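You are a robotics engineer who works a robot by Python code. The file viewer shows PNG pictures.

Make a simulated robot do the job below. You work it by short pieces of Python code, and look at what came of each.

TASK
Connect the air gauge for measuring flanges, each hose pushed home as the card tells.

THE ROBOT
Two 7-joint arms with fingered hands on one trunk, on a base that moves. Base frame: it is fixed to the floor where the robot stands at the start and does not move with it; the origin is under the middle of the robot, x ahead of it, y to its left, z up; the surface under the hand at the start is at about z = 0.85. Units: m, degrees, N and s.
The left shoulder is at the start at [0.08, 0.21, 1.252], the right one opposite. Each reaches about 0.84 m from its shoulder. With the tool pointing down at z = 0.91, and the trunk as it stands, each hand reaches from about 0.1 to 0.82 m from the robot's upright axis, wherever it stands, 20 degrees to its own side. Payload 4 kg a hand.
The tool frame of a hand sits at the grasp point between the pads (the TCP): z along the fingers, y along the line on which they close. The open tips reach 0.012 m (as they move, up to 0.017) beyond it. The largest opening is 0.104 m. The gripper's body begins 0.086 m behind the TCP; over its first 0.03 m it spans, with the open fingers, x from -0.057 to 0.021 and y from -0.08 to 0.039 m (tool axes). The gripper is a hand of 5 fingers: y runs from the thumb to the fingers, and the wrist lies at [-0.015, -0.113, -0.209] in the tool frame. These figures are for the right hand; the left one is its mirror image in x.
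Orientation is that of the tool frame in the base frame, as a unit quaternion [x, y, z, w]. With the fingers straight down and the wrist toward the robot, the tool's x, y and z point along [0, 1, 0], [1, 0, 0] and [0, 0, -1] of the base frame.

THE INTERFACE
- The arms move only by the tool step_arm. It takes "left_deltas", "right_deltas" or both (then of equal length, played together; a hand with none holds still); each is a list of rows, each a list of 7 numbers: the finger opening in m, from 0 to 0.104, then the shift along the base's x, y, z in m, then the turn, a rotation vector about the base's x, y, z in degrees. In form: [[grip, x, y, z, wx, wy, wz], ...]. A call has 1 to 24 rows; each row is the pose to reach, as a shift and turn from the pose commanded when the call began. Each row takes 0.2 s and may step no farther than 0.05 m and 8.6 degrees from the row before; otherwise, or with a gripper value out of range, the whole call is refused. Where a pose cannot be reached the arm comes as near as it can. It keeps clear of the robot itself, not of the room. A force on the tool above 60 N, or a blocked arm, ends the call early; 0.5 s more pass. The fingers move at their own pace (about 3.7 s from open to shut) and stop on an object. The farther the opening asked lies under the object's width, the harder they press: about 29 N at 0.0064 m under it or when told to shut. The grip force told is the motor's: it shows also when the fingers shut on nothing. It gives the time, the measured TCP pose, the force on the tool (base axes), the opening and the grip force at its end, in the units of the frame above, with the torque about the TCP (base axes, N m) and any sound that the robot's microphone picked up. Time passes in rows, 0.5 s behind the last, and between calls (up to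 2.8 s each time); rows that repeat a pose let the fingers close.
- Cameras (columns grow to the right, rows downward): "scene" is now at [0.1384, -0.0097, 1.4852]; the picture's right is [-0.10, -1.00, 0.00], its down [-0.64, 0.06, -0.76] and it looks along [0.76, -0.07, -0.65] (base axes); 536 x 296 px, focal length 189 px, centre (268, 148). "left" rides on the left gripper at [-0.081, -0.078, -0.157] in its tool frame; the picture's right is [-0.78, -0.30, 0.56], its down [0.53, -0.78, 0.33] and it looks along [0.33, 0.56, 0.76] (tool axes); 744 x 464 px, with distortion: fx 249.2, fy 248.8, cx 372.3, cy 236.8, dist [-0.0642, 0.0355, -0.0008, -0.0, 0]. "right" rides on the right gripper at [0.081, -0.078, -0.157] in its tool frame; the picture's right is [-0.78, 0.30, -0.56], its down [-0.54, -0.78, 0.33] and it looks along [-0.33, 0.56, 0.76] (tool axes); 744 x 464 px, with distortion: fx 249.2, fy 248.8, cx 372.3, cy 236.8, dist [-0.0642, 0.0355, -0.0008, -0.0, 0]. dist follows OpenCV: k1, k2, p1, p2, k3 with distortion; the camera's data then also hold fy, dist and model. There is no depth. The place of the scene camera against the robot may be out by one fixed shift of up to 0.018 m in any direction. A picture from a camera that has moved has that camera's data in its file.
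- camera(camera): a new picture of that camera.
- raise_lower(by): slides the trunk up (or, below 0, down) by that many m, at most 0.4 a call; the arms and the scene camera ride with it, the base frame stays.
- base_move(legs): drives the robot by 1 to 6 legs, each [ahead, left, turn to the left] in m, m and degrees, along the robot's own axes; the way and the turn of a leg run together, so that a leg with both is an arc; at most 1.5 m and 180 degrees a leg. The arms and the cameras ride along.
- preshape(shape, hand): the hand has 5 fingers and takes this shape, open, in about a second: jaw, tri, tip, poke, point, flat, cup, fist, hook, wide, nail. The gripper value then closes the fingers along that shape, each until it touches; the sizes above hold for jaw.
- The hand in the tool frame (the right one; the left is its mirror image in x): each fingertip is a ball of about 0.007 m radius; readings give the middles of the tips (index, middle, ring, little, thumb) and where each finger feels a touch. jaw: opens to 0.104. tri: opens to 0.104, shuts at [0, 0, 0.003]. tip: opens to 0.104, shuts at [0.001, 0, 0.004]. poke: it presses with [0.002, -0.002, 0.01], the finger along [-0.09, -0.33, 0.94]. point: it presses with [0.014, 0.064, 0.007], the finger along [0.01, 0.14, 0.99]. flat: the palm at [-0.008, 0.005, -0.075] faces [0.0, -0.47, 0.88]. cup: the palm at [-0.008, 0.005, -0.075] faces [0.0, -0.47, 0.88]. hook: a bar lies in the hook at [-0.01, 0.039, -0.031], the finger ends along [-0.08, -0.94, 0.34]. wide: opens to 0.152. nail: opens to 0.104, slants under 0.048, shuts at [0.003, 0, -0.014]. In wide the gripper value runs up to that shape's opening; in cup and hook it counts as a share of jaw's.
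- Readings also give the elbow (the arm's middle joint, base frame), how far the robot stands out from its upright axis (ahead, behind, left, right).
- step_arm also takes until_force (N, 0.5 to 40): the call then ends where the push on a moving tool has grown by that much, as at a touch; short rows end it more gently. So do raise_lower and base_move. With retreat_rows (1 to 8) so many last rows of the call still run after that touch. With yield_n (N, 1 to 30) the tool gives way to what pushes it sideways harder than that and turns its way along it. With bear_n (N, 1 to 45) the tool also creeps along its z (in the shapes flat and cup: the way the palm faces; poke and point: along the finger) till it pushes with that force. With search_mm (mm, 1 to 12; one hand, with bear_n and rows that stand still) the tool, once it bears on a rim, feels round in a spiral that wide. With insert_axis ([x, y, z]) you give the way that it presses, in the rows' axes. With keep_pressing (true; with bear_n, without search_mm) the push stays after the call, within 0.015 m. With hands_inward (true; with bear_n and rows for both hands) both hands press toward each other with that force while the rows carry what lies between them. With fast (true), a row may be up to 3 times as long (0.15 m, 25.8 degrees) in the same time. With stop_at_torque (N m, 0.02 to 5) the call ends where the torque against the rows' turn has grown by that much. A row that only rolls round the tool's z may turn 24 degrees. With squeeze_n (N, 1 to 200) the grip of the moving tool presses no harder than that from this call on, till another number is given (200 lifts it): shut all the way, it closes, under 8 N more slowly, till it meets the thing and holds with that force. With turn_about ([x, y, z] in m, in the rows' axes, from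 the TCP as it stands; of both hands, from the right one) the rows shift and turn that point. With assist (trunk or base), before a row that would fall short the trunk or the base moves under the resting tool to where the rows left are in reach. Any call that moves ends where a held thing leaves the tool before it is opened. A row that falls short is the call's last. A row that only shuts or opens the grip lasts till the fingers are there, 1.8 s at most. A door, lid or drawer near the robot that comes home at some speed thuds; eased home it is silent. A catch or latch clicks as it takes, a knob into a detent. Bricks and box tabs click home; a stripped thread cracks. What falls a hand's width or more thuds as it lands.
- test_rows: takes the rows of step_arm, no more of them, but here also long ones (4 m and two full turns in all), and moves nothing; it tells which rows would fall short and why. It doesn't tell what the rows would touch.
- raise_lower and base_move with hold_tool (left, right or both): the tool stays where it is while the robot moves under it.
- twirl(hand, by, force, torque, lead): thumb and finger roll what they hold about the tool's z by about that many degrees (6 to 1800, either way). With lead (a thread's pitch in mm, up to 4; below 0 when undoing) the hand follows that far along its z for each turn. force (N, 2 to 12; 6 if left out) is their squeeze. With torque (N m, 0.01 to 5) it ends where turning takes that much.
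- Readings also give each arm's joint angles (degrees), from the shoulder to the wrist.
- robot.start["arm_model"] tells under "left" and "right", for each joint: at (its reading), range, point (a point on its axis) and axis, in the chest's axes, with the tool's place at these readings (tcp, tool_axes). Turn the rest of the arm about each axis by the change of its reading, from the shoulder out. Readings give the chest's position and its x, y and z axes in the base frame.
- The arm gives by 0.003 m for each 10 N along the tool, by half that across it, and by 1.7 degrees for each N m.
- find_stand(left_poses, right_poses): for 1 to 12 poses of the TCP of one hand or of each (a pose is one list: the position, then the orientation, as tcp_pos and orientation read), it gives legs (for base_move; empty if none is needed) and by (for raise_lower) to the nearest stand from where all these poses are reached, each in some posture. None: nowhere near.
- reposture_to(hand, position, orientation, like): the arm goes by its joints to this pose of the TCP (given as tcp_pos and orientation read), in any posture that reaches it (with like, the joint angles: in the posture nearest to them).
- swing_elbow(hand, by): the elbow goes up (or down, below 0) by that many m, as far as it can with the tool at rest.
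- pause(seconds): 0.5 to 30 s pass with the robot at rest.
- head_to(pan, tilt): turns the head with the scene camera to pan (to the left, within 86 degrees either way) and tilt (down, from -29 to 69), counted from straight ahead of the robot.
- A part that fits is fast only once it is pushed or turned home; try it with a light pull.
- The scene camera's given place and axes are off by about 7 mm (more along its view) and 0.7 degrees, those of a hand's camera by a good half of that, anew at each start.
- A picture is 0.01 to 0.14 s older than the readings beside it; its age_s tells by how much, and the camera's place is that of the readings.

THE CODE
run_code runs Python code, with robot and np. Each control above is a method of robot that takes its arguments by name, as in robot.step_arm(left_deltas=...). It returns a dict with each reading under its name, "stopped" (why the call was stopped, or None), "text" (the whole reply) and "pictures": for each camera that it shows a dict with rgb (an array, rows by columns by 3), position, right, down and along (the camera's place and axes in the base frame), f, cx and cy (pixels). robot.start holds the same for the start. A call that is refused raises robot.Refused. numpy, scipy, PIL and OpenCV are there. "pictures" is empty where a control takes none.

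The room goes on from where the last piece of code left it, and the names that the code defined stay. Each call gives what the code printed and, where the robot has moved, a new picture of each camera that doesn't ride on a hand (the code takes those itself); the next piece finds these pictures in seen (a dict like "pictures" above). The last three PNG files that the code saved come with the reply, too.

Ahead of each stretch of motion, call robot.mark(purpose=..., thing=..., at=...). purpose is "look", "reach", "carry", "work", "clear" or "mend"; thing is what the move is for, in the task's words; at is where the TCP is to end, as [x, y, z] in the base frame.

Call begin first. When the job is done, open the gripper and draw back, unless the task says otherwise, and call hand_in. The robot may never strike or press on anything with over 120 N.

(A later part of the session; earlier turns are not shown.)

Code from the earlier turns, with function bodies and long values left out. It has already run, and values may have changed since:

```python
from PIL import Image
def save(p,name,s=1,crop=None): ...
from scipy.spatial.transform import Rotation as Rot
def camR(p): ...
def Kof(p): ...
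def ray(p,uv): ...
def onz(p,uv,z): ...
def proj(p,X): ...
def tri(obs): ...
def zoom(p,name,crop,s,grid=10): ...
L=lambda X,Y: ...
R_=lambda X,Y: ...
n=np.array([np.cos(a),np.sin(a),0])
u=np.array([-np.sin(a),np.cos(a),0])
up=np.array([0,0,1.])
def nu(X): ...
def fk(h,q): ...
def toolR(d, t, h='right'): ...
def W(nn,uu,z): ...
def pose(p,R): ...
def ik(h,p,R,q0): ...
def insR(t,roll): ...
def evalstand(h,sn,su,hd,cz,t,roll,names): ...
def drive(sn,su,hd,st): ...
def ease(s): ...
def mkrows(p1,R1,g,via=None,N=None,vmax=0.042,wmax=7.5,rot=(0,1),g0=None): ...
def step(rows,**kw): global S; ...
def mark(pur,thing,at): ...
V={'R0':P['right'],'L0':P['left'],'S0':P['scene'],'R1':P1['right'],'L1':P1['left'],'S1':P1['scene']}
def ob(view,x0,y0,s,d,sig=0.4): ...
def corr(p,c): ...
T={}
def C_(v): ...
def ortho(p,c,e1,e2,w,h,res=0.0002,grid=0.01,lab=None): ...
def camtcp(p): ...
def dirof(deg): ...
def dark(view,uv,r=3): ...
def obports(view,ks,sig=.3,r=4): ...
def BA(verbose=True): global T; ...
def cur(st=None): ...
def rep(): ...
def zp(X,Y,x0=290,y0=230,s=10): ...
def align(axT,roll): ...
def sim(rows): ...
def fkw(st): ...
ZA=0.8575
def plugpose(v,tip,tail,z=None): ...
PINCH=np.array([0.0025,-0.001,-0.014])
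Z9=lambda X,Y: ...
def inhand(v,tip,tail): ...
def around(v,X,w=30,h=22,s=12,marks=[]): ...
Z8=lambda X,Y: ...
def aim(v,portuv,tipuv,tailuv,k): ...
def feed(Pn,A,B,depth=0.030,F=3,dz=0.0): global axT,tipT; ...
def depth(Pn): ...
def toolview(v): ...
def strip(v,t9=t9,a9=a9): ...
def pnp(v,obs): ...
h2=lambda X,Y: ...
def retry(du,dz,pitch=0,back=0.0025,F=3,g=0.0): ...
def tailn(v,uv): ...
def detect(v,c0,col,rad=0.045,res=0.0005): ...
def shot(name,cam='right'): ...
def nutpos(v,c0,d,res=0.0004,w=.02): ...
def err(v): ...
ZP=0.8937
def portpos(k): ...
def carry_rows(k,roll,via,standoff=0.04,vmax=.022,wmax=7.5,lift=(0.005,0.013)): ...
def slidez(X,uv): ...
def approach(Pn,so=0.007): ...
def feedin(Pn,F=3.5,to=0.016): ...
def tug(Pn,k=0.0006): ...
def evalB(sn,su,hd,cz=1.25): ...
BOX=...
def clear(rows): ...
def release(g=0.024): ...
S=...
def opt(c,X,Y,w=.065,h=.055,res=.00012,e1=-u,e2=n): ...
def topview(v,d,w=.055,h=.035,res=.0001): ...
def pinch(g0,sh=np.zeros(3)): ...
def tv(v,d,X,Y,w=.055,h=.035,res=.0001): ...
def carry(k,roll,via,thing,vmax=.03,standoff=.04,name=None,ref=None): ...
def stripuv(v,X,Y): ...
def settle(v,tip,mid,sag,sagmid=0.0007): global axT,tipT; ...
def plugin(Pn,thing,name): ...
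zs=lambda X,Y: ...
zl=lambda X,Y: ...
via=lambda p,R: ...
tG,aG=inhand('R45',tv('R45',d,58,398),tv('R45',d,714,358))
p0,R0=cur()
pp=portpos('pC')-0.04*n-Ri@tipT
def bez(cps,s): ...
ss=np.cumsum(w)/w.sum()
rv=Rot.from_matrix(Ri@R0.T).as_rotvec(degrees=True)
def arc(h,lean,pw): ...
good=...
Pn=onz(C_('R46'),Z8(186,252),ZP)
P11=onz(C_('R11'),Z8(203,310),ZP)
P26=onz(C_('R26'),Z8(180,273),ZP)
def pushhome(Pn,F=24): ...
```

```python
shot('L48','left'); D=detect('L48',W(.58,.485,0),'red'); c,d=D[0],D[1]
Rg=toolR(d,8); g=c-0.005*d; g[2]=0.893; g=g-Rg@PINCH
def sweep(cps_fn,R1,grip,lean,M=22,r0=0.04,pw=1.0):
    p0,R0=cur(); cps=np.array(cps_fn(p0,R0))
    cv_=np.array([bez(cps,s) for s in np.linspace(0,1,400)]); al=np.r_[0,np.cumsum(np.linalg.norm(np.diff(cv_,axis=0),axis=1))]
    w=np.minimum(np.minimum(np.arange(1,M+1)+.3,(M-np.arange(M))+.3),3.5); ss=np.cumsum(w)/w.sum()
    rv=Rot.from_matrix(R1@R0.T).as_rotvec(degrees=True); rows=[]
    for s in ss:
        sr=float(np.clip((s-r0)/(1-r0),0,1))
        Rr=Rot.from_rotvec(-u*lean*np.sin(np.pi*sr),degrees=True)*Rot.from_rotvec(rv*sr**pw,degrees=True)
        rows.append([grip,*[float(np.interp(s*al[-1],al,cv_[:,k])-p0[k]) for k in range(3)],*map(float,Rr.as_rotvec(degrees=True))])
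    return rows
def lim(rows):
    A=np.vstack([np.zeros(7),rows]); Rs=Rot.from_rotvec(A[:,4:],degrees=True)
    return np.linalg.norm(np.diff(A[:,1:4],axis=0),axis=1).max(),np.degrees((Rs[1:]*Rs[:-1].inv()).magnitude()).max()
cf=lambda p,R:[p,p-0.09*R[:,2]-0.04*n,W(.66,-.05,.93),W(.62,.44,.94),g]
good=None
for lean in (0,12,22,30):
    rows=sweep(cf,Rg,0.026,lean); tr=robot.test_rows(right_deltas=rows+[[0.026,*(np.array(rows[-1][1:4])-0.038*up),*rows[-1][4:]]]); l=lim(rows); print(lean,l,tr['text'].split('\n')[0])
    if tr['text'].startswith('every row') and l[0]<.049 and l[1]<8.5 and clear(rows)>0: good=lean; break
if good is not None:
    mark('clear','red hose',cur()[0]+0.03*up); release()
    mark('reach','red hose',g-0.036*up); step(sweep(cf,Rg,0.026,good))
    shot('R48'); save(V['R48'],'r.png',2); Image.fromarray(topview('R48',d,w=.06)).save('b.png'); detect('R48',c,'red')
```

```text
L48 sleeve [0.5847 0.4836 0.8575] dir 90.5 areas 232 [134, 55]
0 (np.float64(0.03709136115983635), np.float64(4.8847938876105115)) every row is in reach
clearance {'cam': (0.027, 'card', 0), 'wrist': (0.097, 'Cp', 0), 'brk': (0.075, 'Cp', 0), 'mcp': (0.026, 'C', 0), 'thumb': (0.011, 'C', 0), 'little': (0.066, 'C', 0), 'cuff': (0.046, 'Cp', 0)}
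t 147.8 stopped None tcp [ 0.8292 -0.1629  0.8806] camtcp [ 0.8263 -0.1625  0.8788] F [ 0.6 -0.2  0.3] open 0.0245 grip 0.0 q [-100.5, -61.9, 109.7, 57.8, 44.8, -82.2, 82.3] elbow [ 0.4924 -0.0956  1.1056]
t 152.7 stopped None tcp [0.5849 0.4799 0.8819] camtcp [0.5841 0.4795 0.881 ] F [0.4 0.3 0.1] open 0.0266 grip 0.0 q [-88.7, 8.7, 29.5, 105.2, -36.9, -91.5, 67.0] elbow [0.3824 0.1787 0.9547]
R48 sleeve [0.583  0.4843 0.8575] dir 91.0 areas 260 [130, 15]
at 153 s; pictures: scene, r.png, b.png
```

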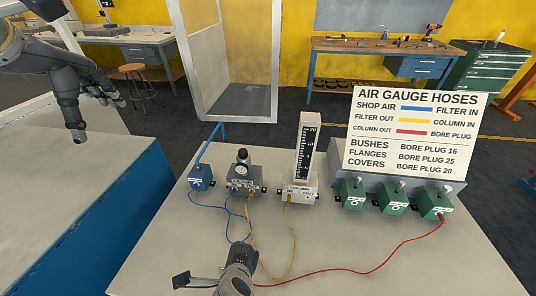

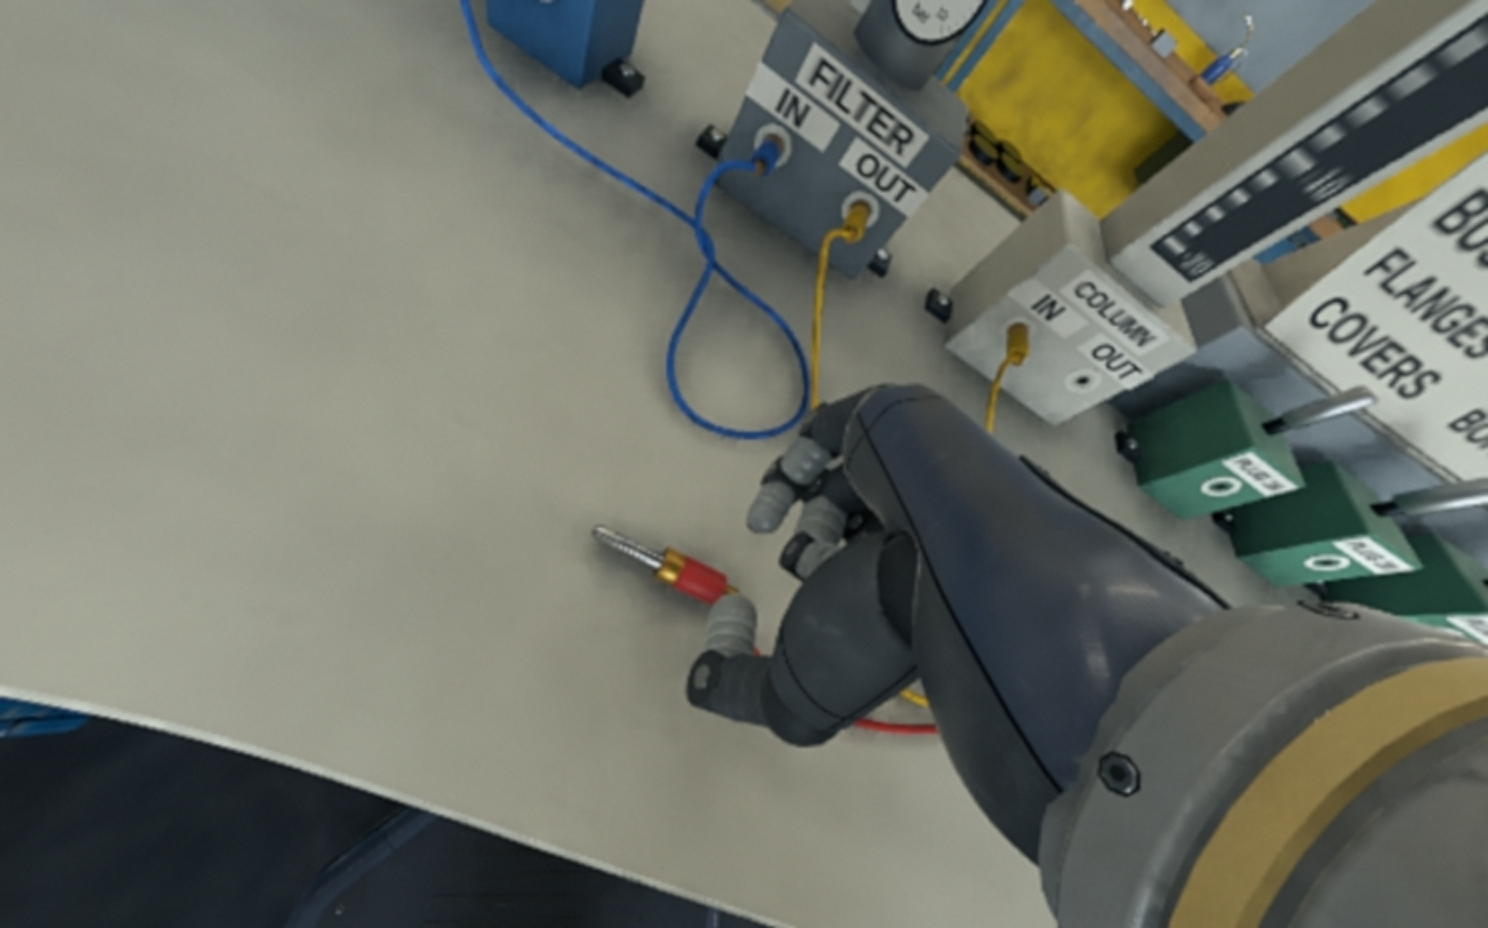

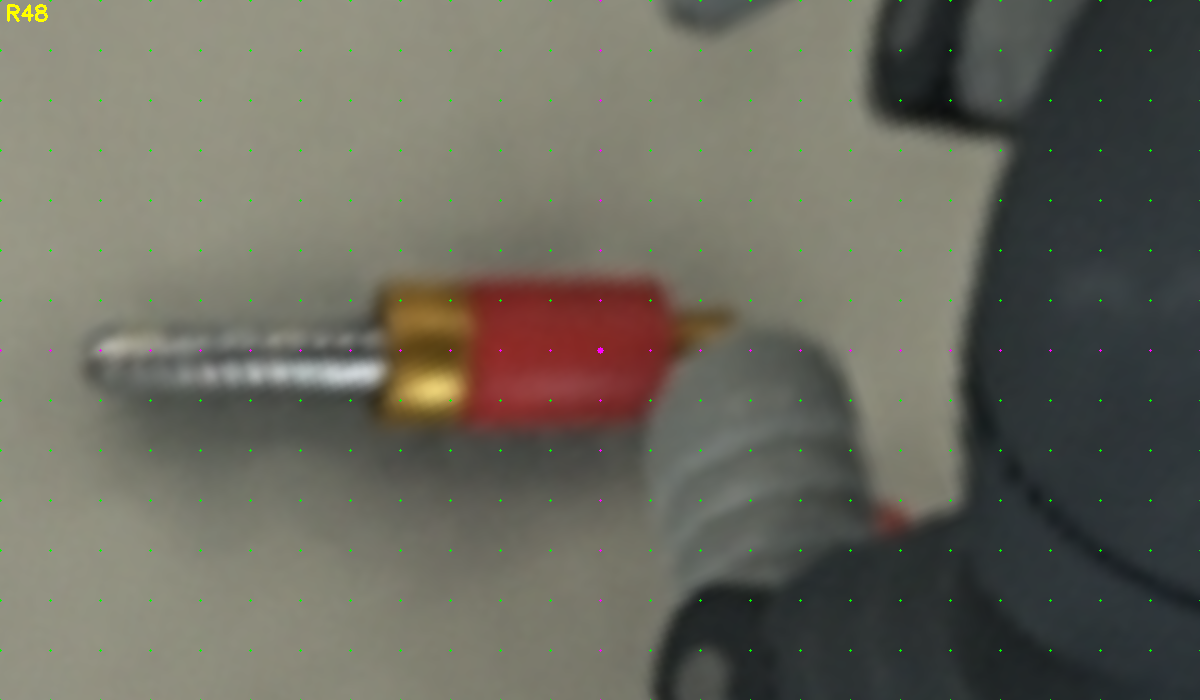

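```python
A=onz(C_('R48'),tv('R48',d,82,363,w=.06),ZA); B=onz(C_('R48'),tv('R48',d,560,351,w=.06),ZA); d=(A-B)/np.linalg.norm(A-B); c=A-0.047*d; ey=np.cross(d,up)
Rg=toolR(d,8); g=c-0.0015*d; g[2]=0.860; g=g-Rg@PINCH
mark('reach','red hose',g); step(mkrows(g,Rg,0.026,via=[g+0.02*up],N=4))
shot('R49'); D=detect('R49',c,'red',rad=.015); ims=[topview('R49',d)]
p,R=cur(); e=D[0]-(p+R@PINCH); print(e@d,e@ey,np.degrees(np.arcsin(D[1]@ey)))
if -0.001<e@d<0.0045 and abs(D[1]@ey)<.13:
    pinch(0.026); shot('R50'); ims.append(topview('R50',d))
Image.fromarray(np.vstack(ims)).save('b.png')
```

```text
t 154.6 stopped None tcp [0.5865 0.4804 0.8444] camtcp [0.5845 0.4802 0.8439] F [ 0.8 -0.7 -0.3] open 0.0266 grip 0.1 q [-88.5, 5.4, 29.0, 100.7, -34.9, -85.4, 70.4] elbow [0.391  0.1611 0.9491]
R49 sleeve [0.5824 0.4841 0.8575] dir 90.8 areas 261 [130, 26]
0.003354772101187764 -0.0010099500275394682 1.0843544404966994
t 155.6 stopped None tcp [0.5861 0.482  0.8429] camtcp [0.584  0.4815 0.843 ] F [-0.1 -1.5  4.2] open 0.0255 grip 0.1 q [-88.4, 5.4, 28.9, 100.3, -35.0, -85.1, 70.7] elbow [0.391  0.1611 0.9491]
    left_mean force : [0.03, -0.22, -0.09]
    right_mean force : [-0.08, -0.77, 3.33]
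    right_touch : [[0.0023, 0.0181, -0.0071], None, None, None, [-0.0023, -0.0232, -0.0073]]
t 157.1 stopped None tcp [0.5873 0.4807 0.8427] camtcp [0.5858 0.4801 0.8414] F [-0.2 -0.3  1.9] open 0.0094 grip 4.5 q [-88.3, 5.3, 28.9, 100.3, -34.9, -85.1, 70.6] elbow [0.391  0.1611 0.9491]
    right_touch : [[0.0043, 0.0054, -0.0129], None, None, None, [0.0031, -0.0081, -0.0134]]
[[0.0043, 0.0101, -0.0139], [-0.0084, -0.0035, -0.0517], [-0.0254, -0.0064, -0.0597], [-0.0364, -0.0085, -0.0658], [0.0032, -0.014, -0.0153]]
at 157 s; pictures: scene, b.png
```

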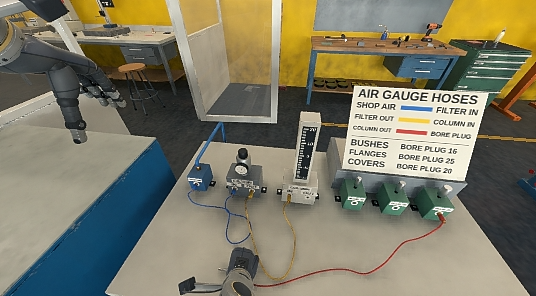

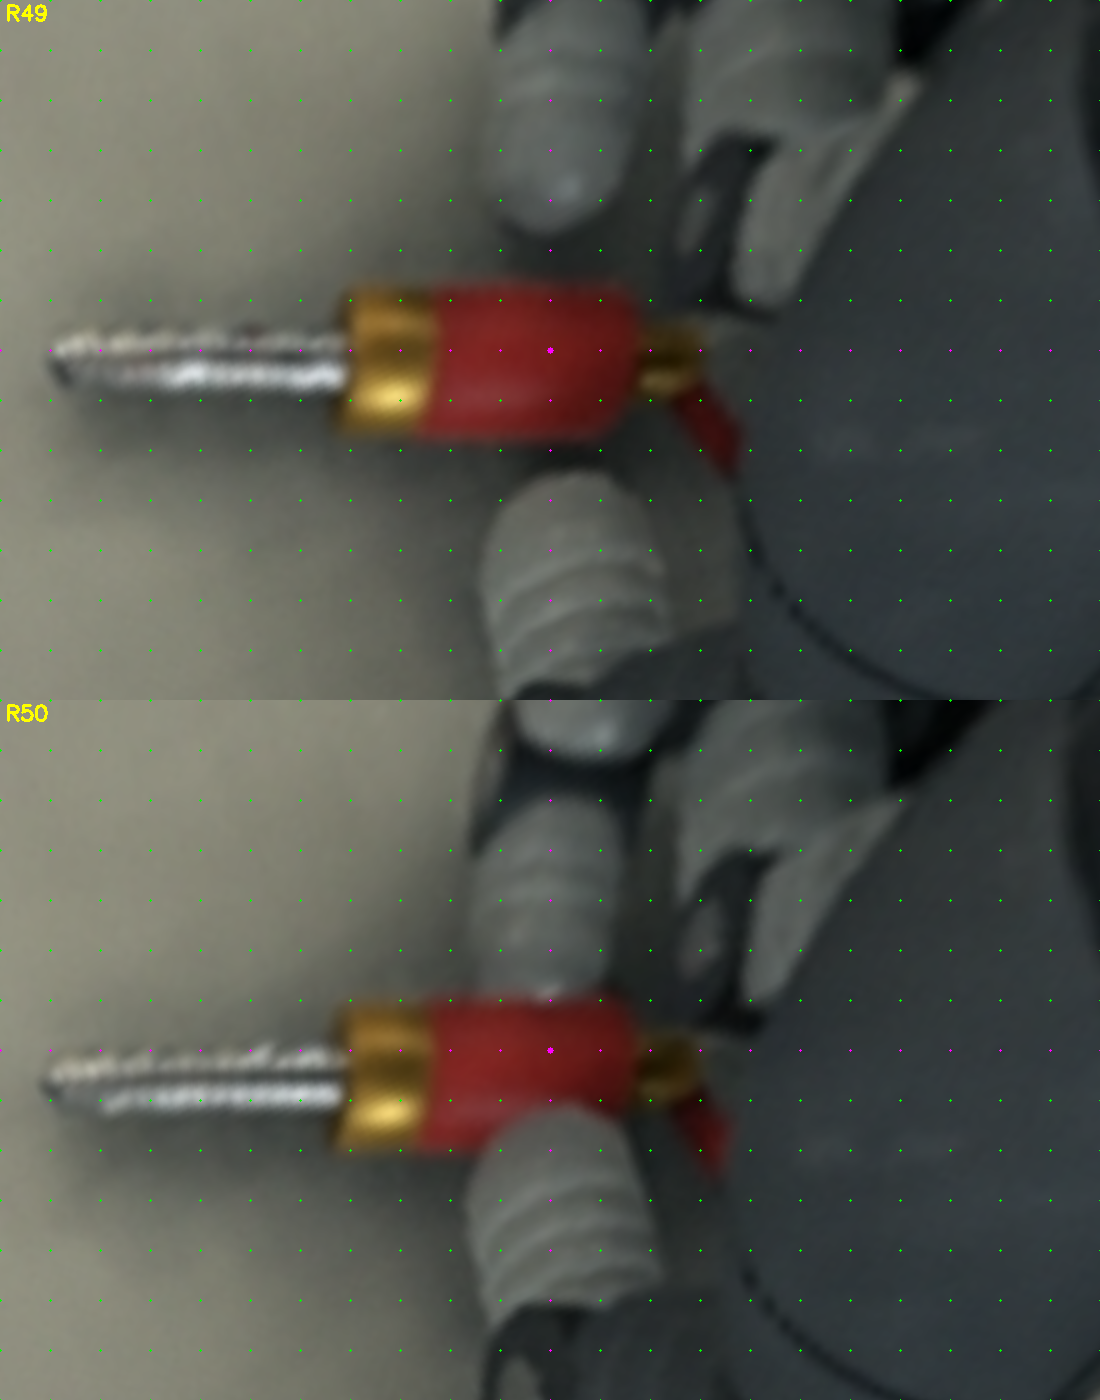

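```python
e1_,e2_=nu(onz(C_('R40'),h2(458,265),.953)),nu(onz(C_('R40'),h2(597,135),.953)); print('pillar',e1_,e2_,'top corner',nu(onz(C_('R40'),h2(698,106),.953)))
BOX['pillar']=((min(e1_[0],e2_[0])-.003,.915),(e2_[1]-.002,e1_[1]+.002),(.95,1.22))
tG,aG=inhand('R50',tv('R50',d,41,387),tv('R50',d,698,367)); tipT=tG+[0,0,0.0015]; axT=aG+np.array([0,0,.015]); axT/=np.linalg.norm(axT)
for via in ([W(.59,.47,.95),W(.69,.28,.95)],[W(.60,.47,.92),W(.70,.29,.92)]):
    carry('cout',46,via,'red hose',vmax=.034,name='R51',ref='R50')
    if 'R51' in V: break
```

```text
pillar [0.8602 0.3369 0.953 ] [0.8597 0.2829 0.953 ] top corner [0.8462 0.2511 0.953 ]
z 0.8563 len 0.0663 tip [ 0.053  -0.0042 -0.0077] axis [ 0.99  -0.031  0.137] tail [-0.0126 -0.0021 -0.0167]
clearance {'cam': (0.028, 'card', 20), 'wrist': (0.038, 'pillar', 20), 'brk': (0.052, 'pillar', 20), 'mcp': (0.034, 'colb', 20), 'thumb': (0.007, 'colb', 20), 'little': (0.066, 'colb', 20), 'cuff': (0.038, 'pillar', 20)}
20 every row is in reach
right fingertips at the last pose, as now bent (base frame): [[0.869, -0.025, 0.886], [0.847, -0.034, 0.921], [0.83, -0.029, 0.928], [0.819, -0.027, 0.932], [0.874, -0.009, 0.904]]
t 161.6 stopped None tcp [0.7531 0.2848 0.8862] camtcp [0.7524 0.2844 0.8833] F [ 0.5  0.1 -1.1] open 0.0087 grip 3.1 q [-49.0, 27.4, 65.9, 102.2, -17.3, -107.3, 89.8] elbow [0.4419 0.2787 0.9819]
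    right_touch : [[0.0033, 0.0066, -0.0129], None, None, None, [0.0032, -0.0084, -0.0148]]
[[0.0031, 0.0109, -0.0126], [-0.0077, -0.0039, -0.0543], [-0.0245, -0.0057, -0.0622], [-0.0367, -0.0065, -0.0671], [0.0032, -0.014, -0.0153]] [0.7527 0.2851 0.882 ]
at 162 s; pictures: scene, r.png, a.png, b.png
```

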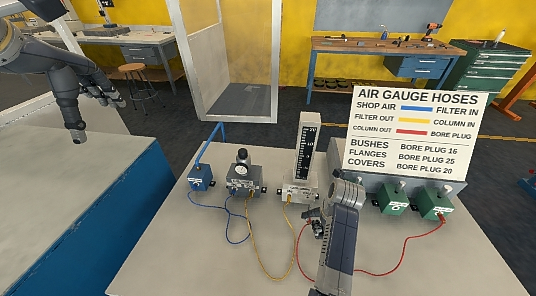

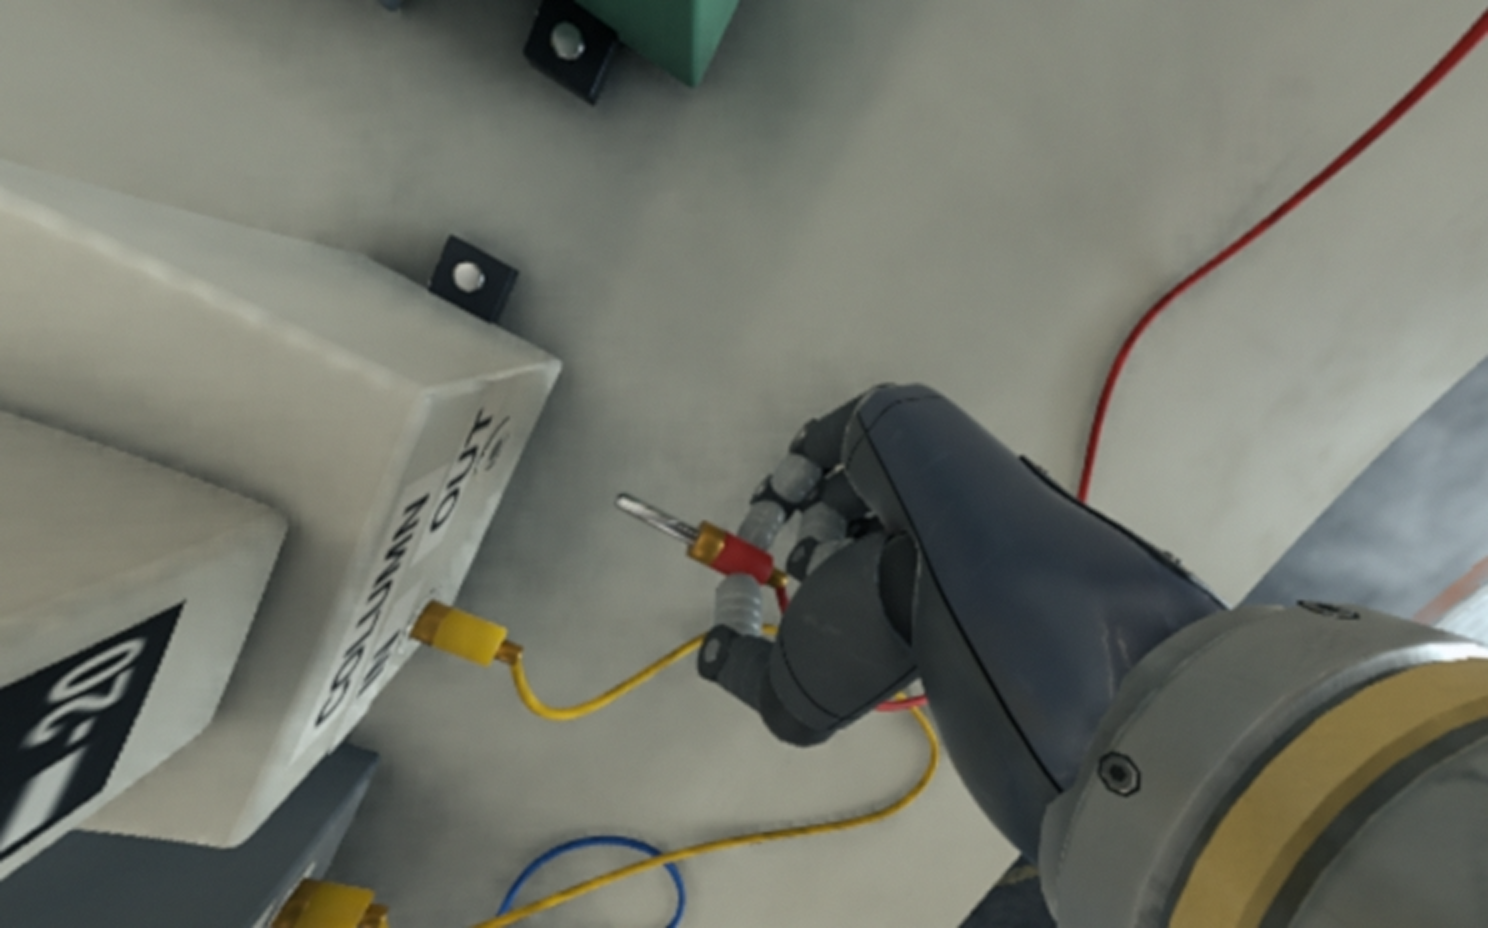

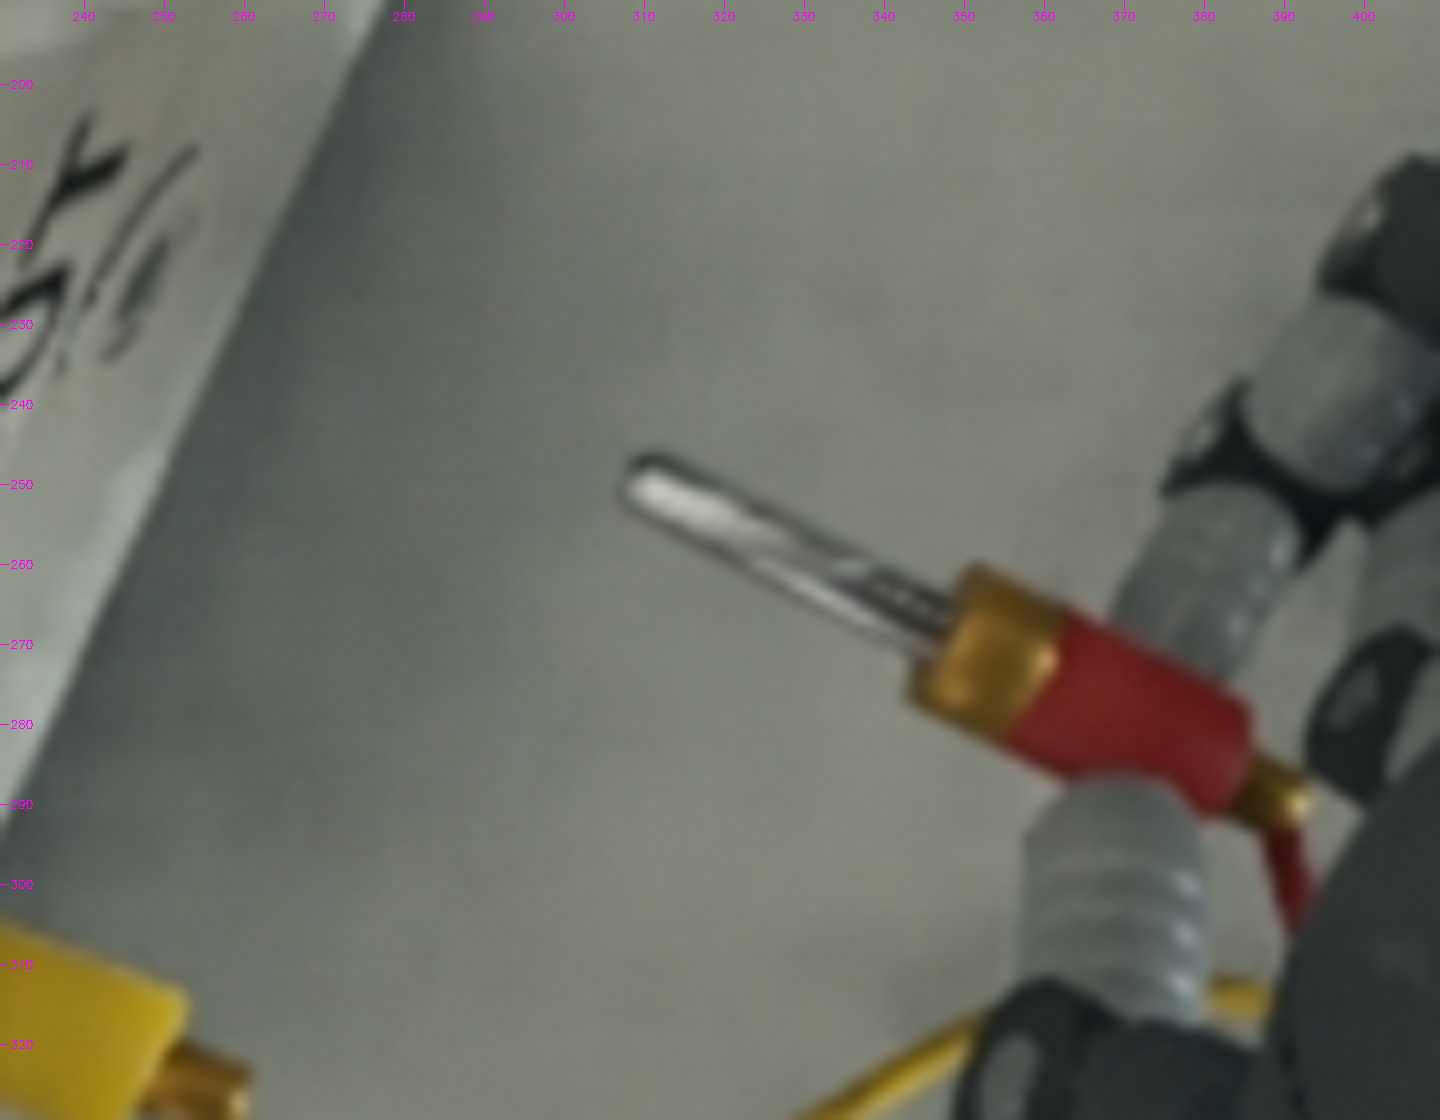

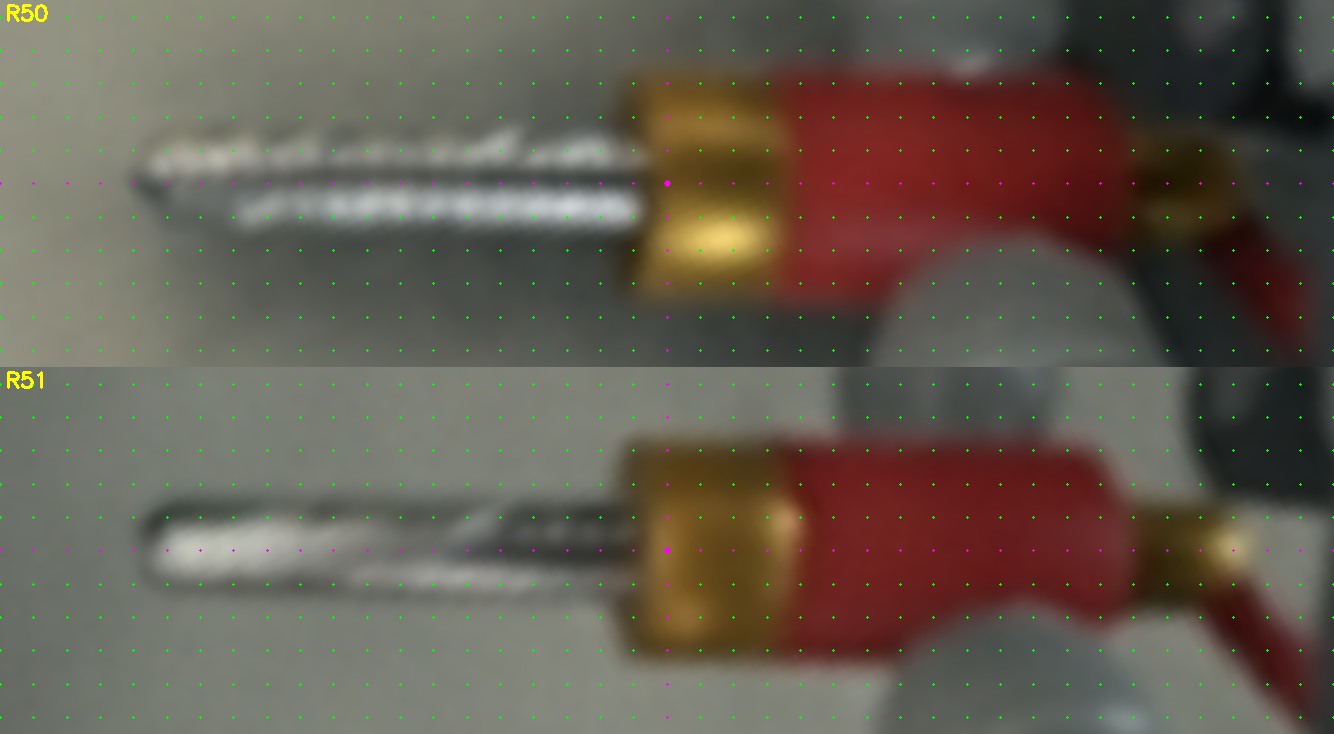

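```python
settle('R51',(136,548),(850,552),0.0011)
Pn=onz(C_('R51'),Z8(143,277),ZP); print(nu(Pn),nu(T['cout'])); depth(Pn)
if abs((Pn-T['cout'])@u)<.0035: plugin(Pn,'red hose into COLUMN OUT','R52')
```

```text
tip moved [-0.3  0.7  1.1] axis [ 0.989 -0.02   0.146] [ 0.99  -0.031  0.137]
[0.8434 0.2778 0.8937] [0.8443 0.2767 0.8927]
tip rel. port (mm) [-39.9  -3.    0.9] tips [0.0031, 0.0109, -0.0126] [0.0032, -0.014, -0.0153]
t 162.8 stopped None tcp [0.7868 0.2883 0.8842] camtcp [0.7872 0.2868 0.8837] F [-0.2 -0.5 -0.9] open 0.0087 grip 2.9 q [-41.7, 32.6, 61.7, 95.0, -20.3, -104.6, 86.2] elbow [0.4719 0.2889 0.9953]
    right_touch : [[0.003, 0.0064, -0.0125], None, None, None, [0.0029, -0.0088, -0.015]]
tip rel. port (mm) [-5.   0.9  1.9] tips [0.0031, 0.0109, -0.0126] [0.0032, -0.014, -0.0153]
t 164.9 stopped stopped in row 6 (right hand): the force on the tool changed by as much as was asked; the commanded pose now lies on the row's line, as far along as the tool got tcp [0.8042 0.2856 0.8818] camtcp [0.8031 0.287  0.8815] F [-1.5  0.2  1.3] open 0.0088 grip 2.9 q [-38.3, 35.1, 60.2, 91.0, -21.7, -102.9, 85.3] elbow [0.4871 0.2938 0.9995]
    right_touch : [[0.0024, 0.0057, -0.0137], None, None, None, [0.0023, -0.0089, -0.0149]]
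    stopped in row 6 (right hand) : the force on the tool changed by as much as was asked; the commanded pose now lies on the row's line, as far along as the tool got
tip rel. port (mm) [10.8  1.  -0.2] tips [0.0031, 0.0109, -0.0126] [0.0024, -0.0142, -0.0144]
tip rel. port (mm) [10.8  1.  -0.2] tips [0.0031, 0.0109, -0.0126] [0.0024, -0.0142, -0.0144]
t 167.1 stopped stopped in row 9 (right hand): the force on the tool changed by as much as was asked; the commanded pose now lies on the row's line, as far along as the tool got tcp [0.8178 0.2864 0.8833] camtcp [0.817  0.2862 0.881 ] F [-10.5   1.1   3.8] open 0.0071 grip 29.3 q [-35.3, 37.6, 58.7, 87.2, -23.3, -102.1, 85.3] elbow [0.5006 0.296  1.0101]
    right_touch : [[0.0049, 0.0069, -0.0141], None, None, None, [-0.0008, -0.0082, -0.0155]]
    stopped in row 9 (right hand) : the force on the tool changed by as much as was asked; the commanded pose now lies on the row's line, as far along as the tool got
tip rel. port (mm) [24.8 -0.1 -1.1] tips [0.0041, 0.0085, -0.0143] [-0.0009, -0.0129, -0.0162]
at 167 s; pictures: scene, r.png, b.png, s.png
```

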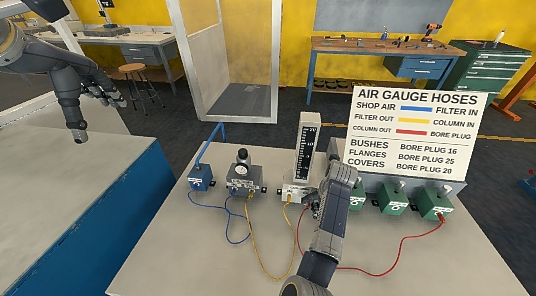

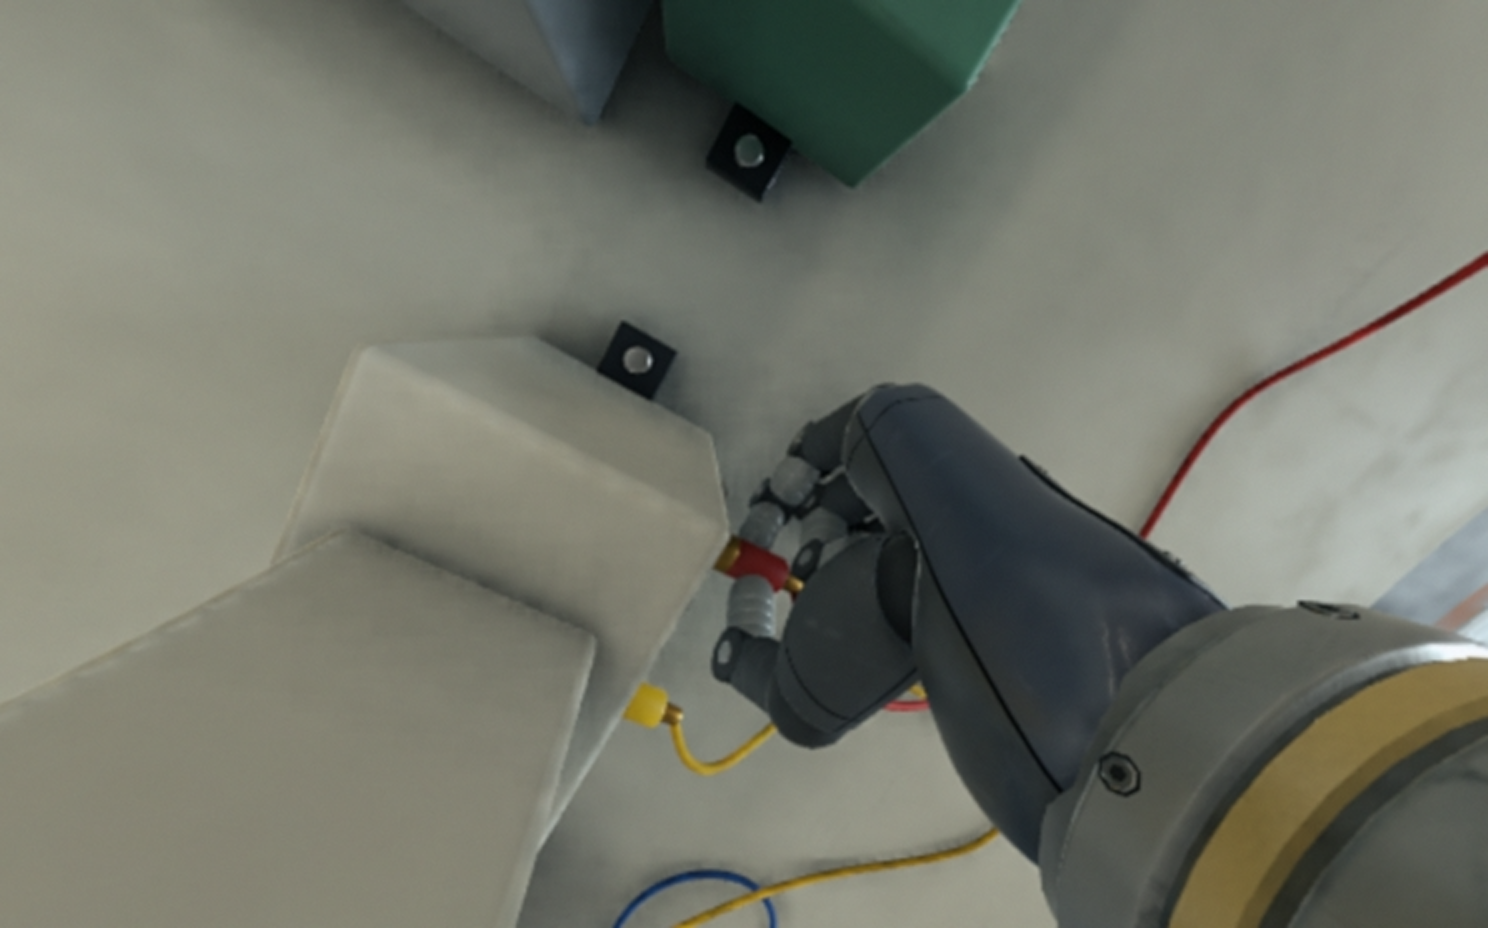

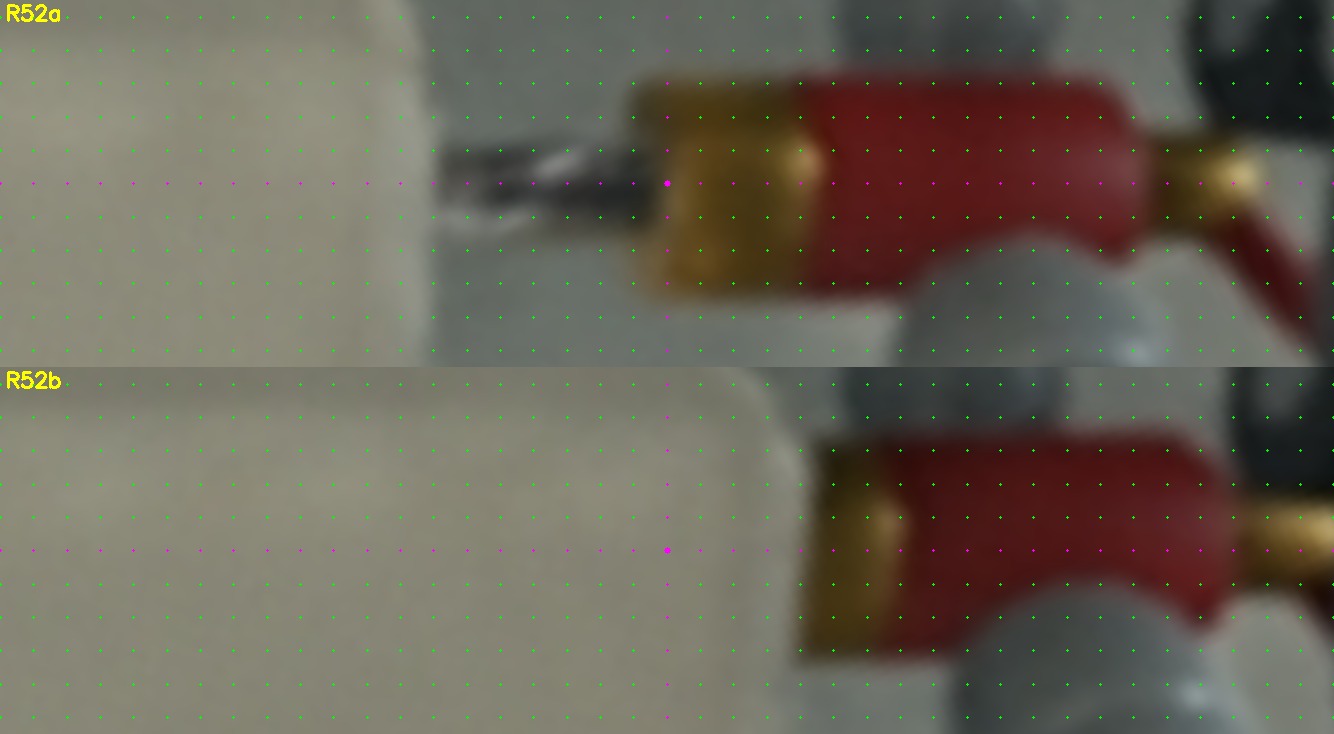

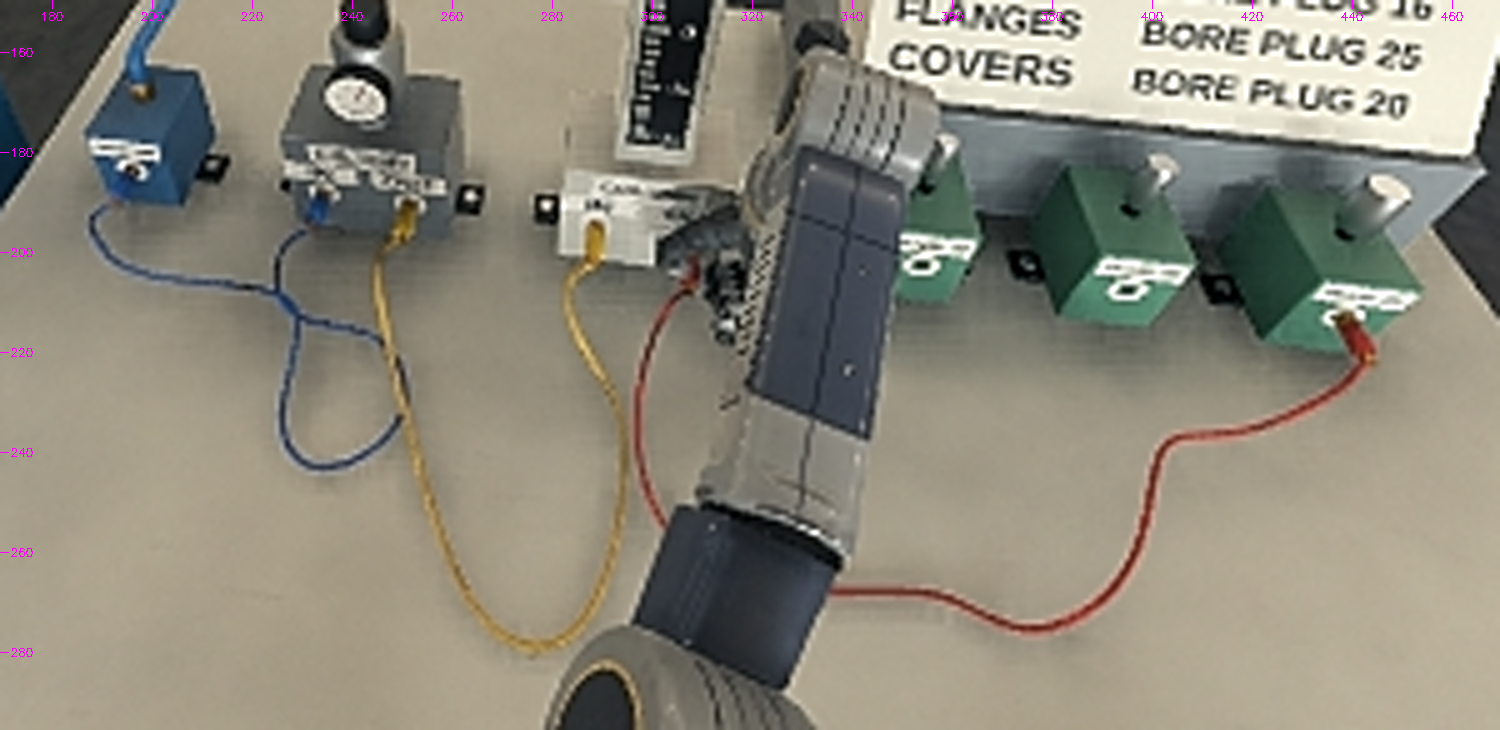

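```python
lat=0.0024*up+0.0005*u
step([[0.0,*map(float,s*n+lat),0,0,0] for s in (0,0.001,0.004,0.007,0.010,0.013,0.016)],until_force=22); dp=depth(Pn); shot('R53b'); vs=['R52b','R53b']
if 'heard' in S and np.array(S['right_force'])@n<-4: tug(Pn); shot('R53c'); vs.append('R53c')
Image.fromarray(np.vstack([strip(v,tG,aG) for v in vs])).save('b.png'); save(V[vs[-1]],'r.png',2)
```

```text
t 169.0 stopped None tcp [0.8309 0.287  0.8837] camtcp [0.8302 0.2867 0.8827] F [-18.4   0.9   3. ] open 0.0067 grip 29.4 q [-32.4, 39.8, 57.6, 83.5, -24.2, -101.1, 84.8] elbow [0.5142 0.2978 1.0159]
    right_touch : [[0.003, 0.0071, -0.0137], None, None, None, [-0.0005, -0.0069, -0.016]]
    heard : snap
tip rel. port (mm) [38.   0.3  0.4] tips [0.0041, 0.0085, -0.0143] [-0.0023, -0.0124, -0.0156]
t 170.1 stopped None tcp [0.8278 0.2878 0.8842] camtcp [0.8254 0.288  0.8827] F [8.7 0.3 1.6] open 0.0067 grip 29.1 q [-34.2, 38.3, 58.2, 86.4, -23.2, -101.6, 84.8] elbow [0.507  0.2977 1.01  ]
    right_touch : [[0.0041, 0.0061, -0.0143], None, None, None, [0.0013, -0.0086, -0.016]]
tip rel. port (mm) [33.1  1.8  1. ] tips [0.0041, 0.0085, -0.0143] [0.0006, -0.0109, -0.0154]
at 170 s; pictures: scene, b.png, r.png
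```

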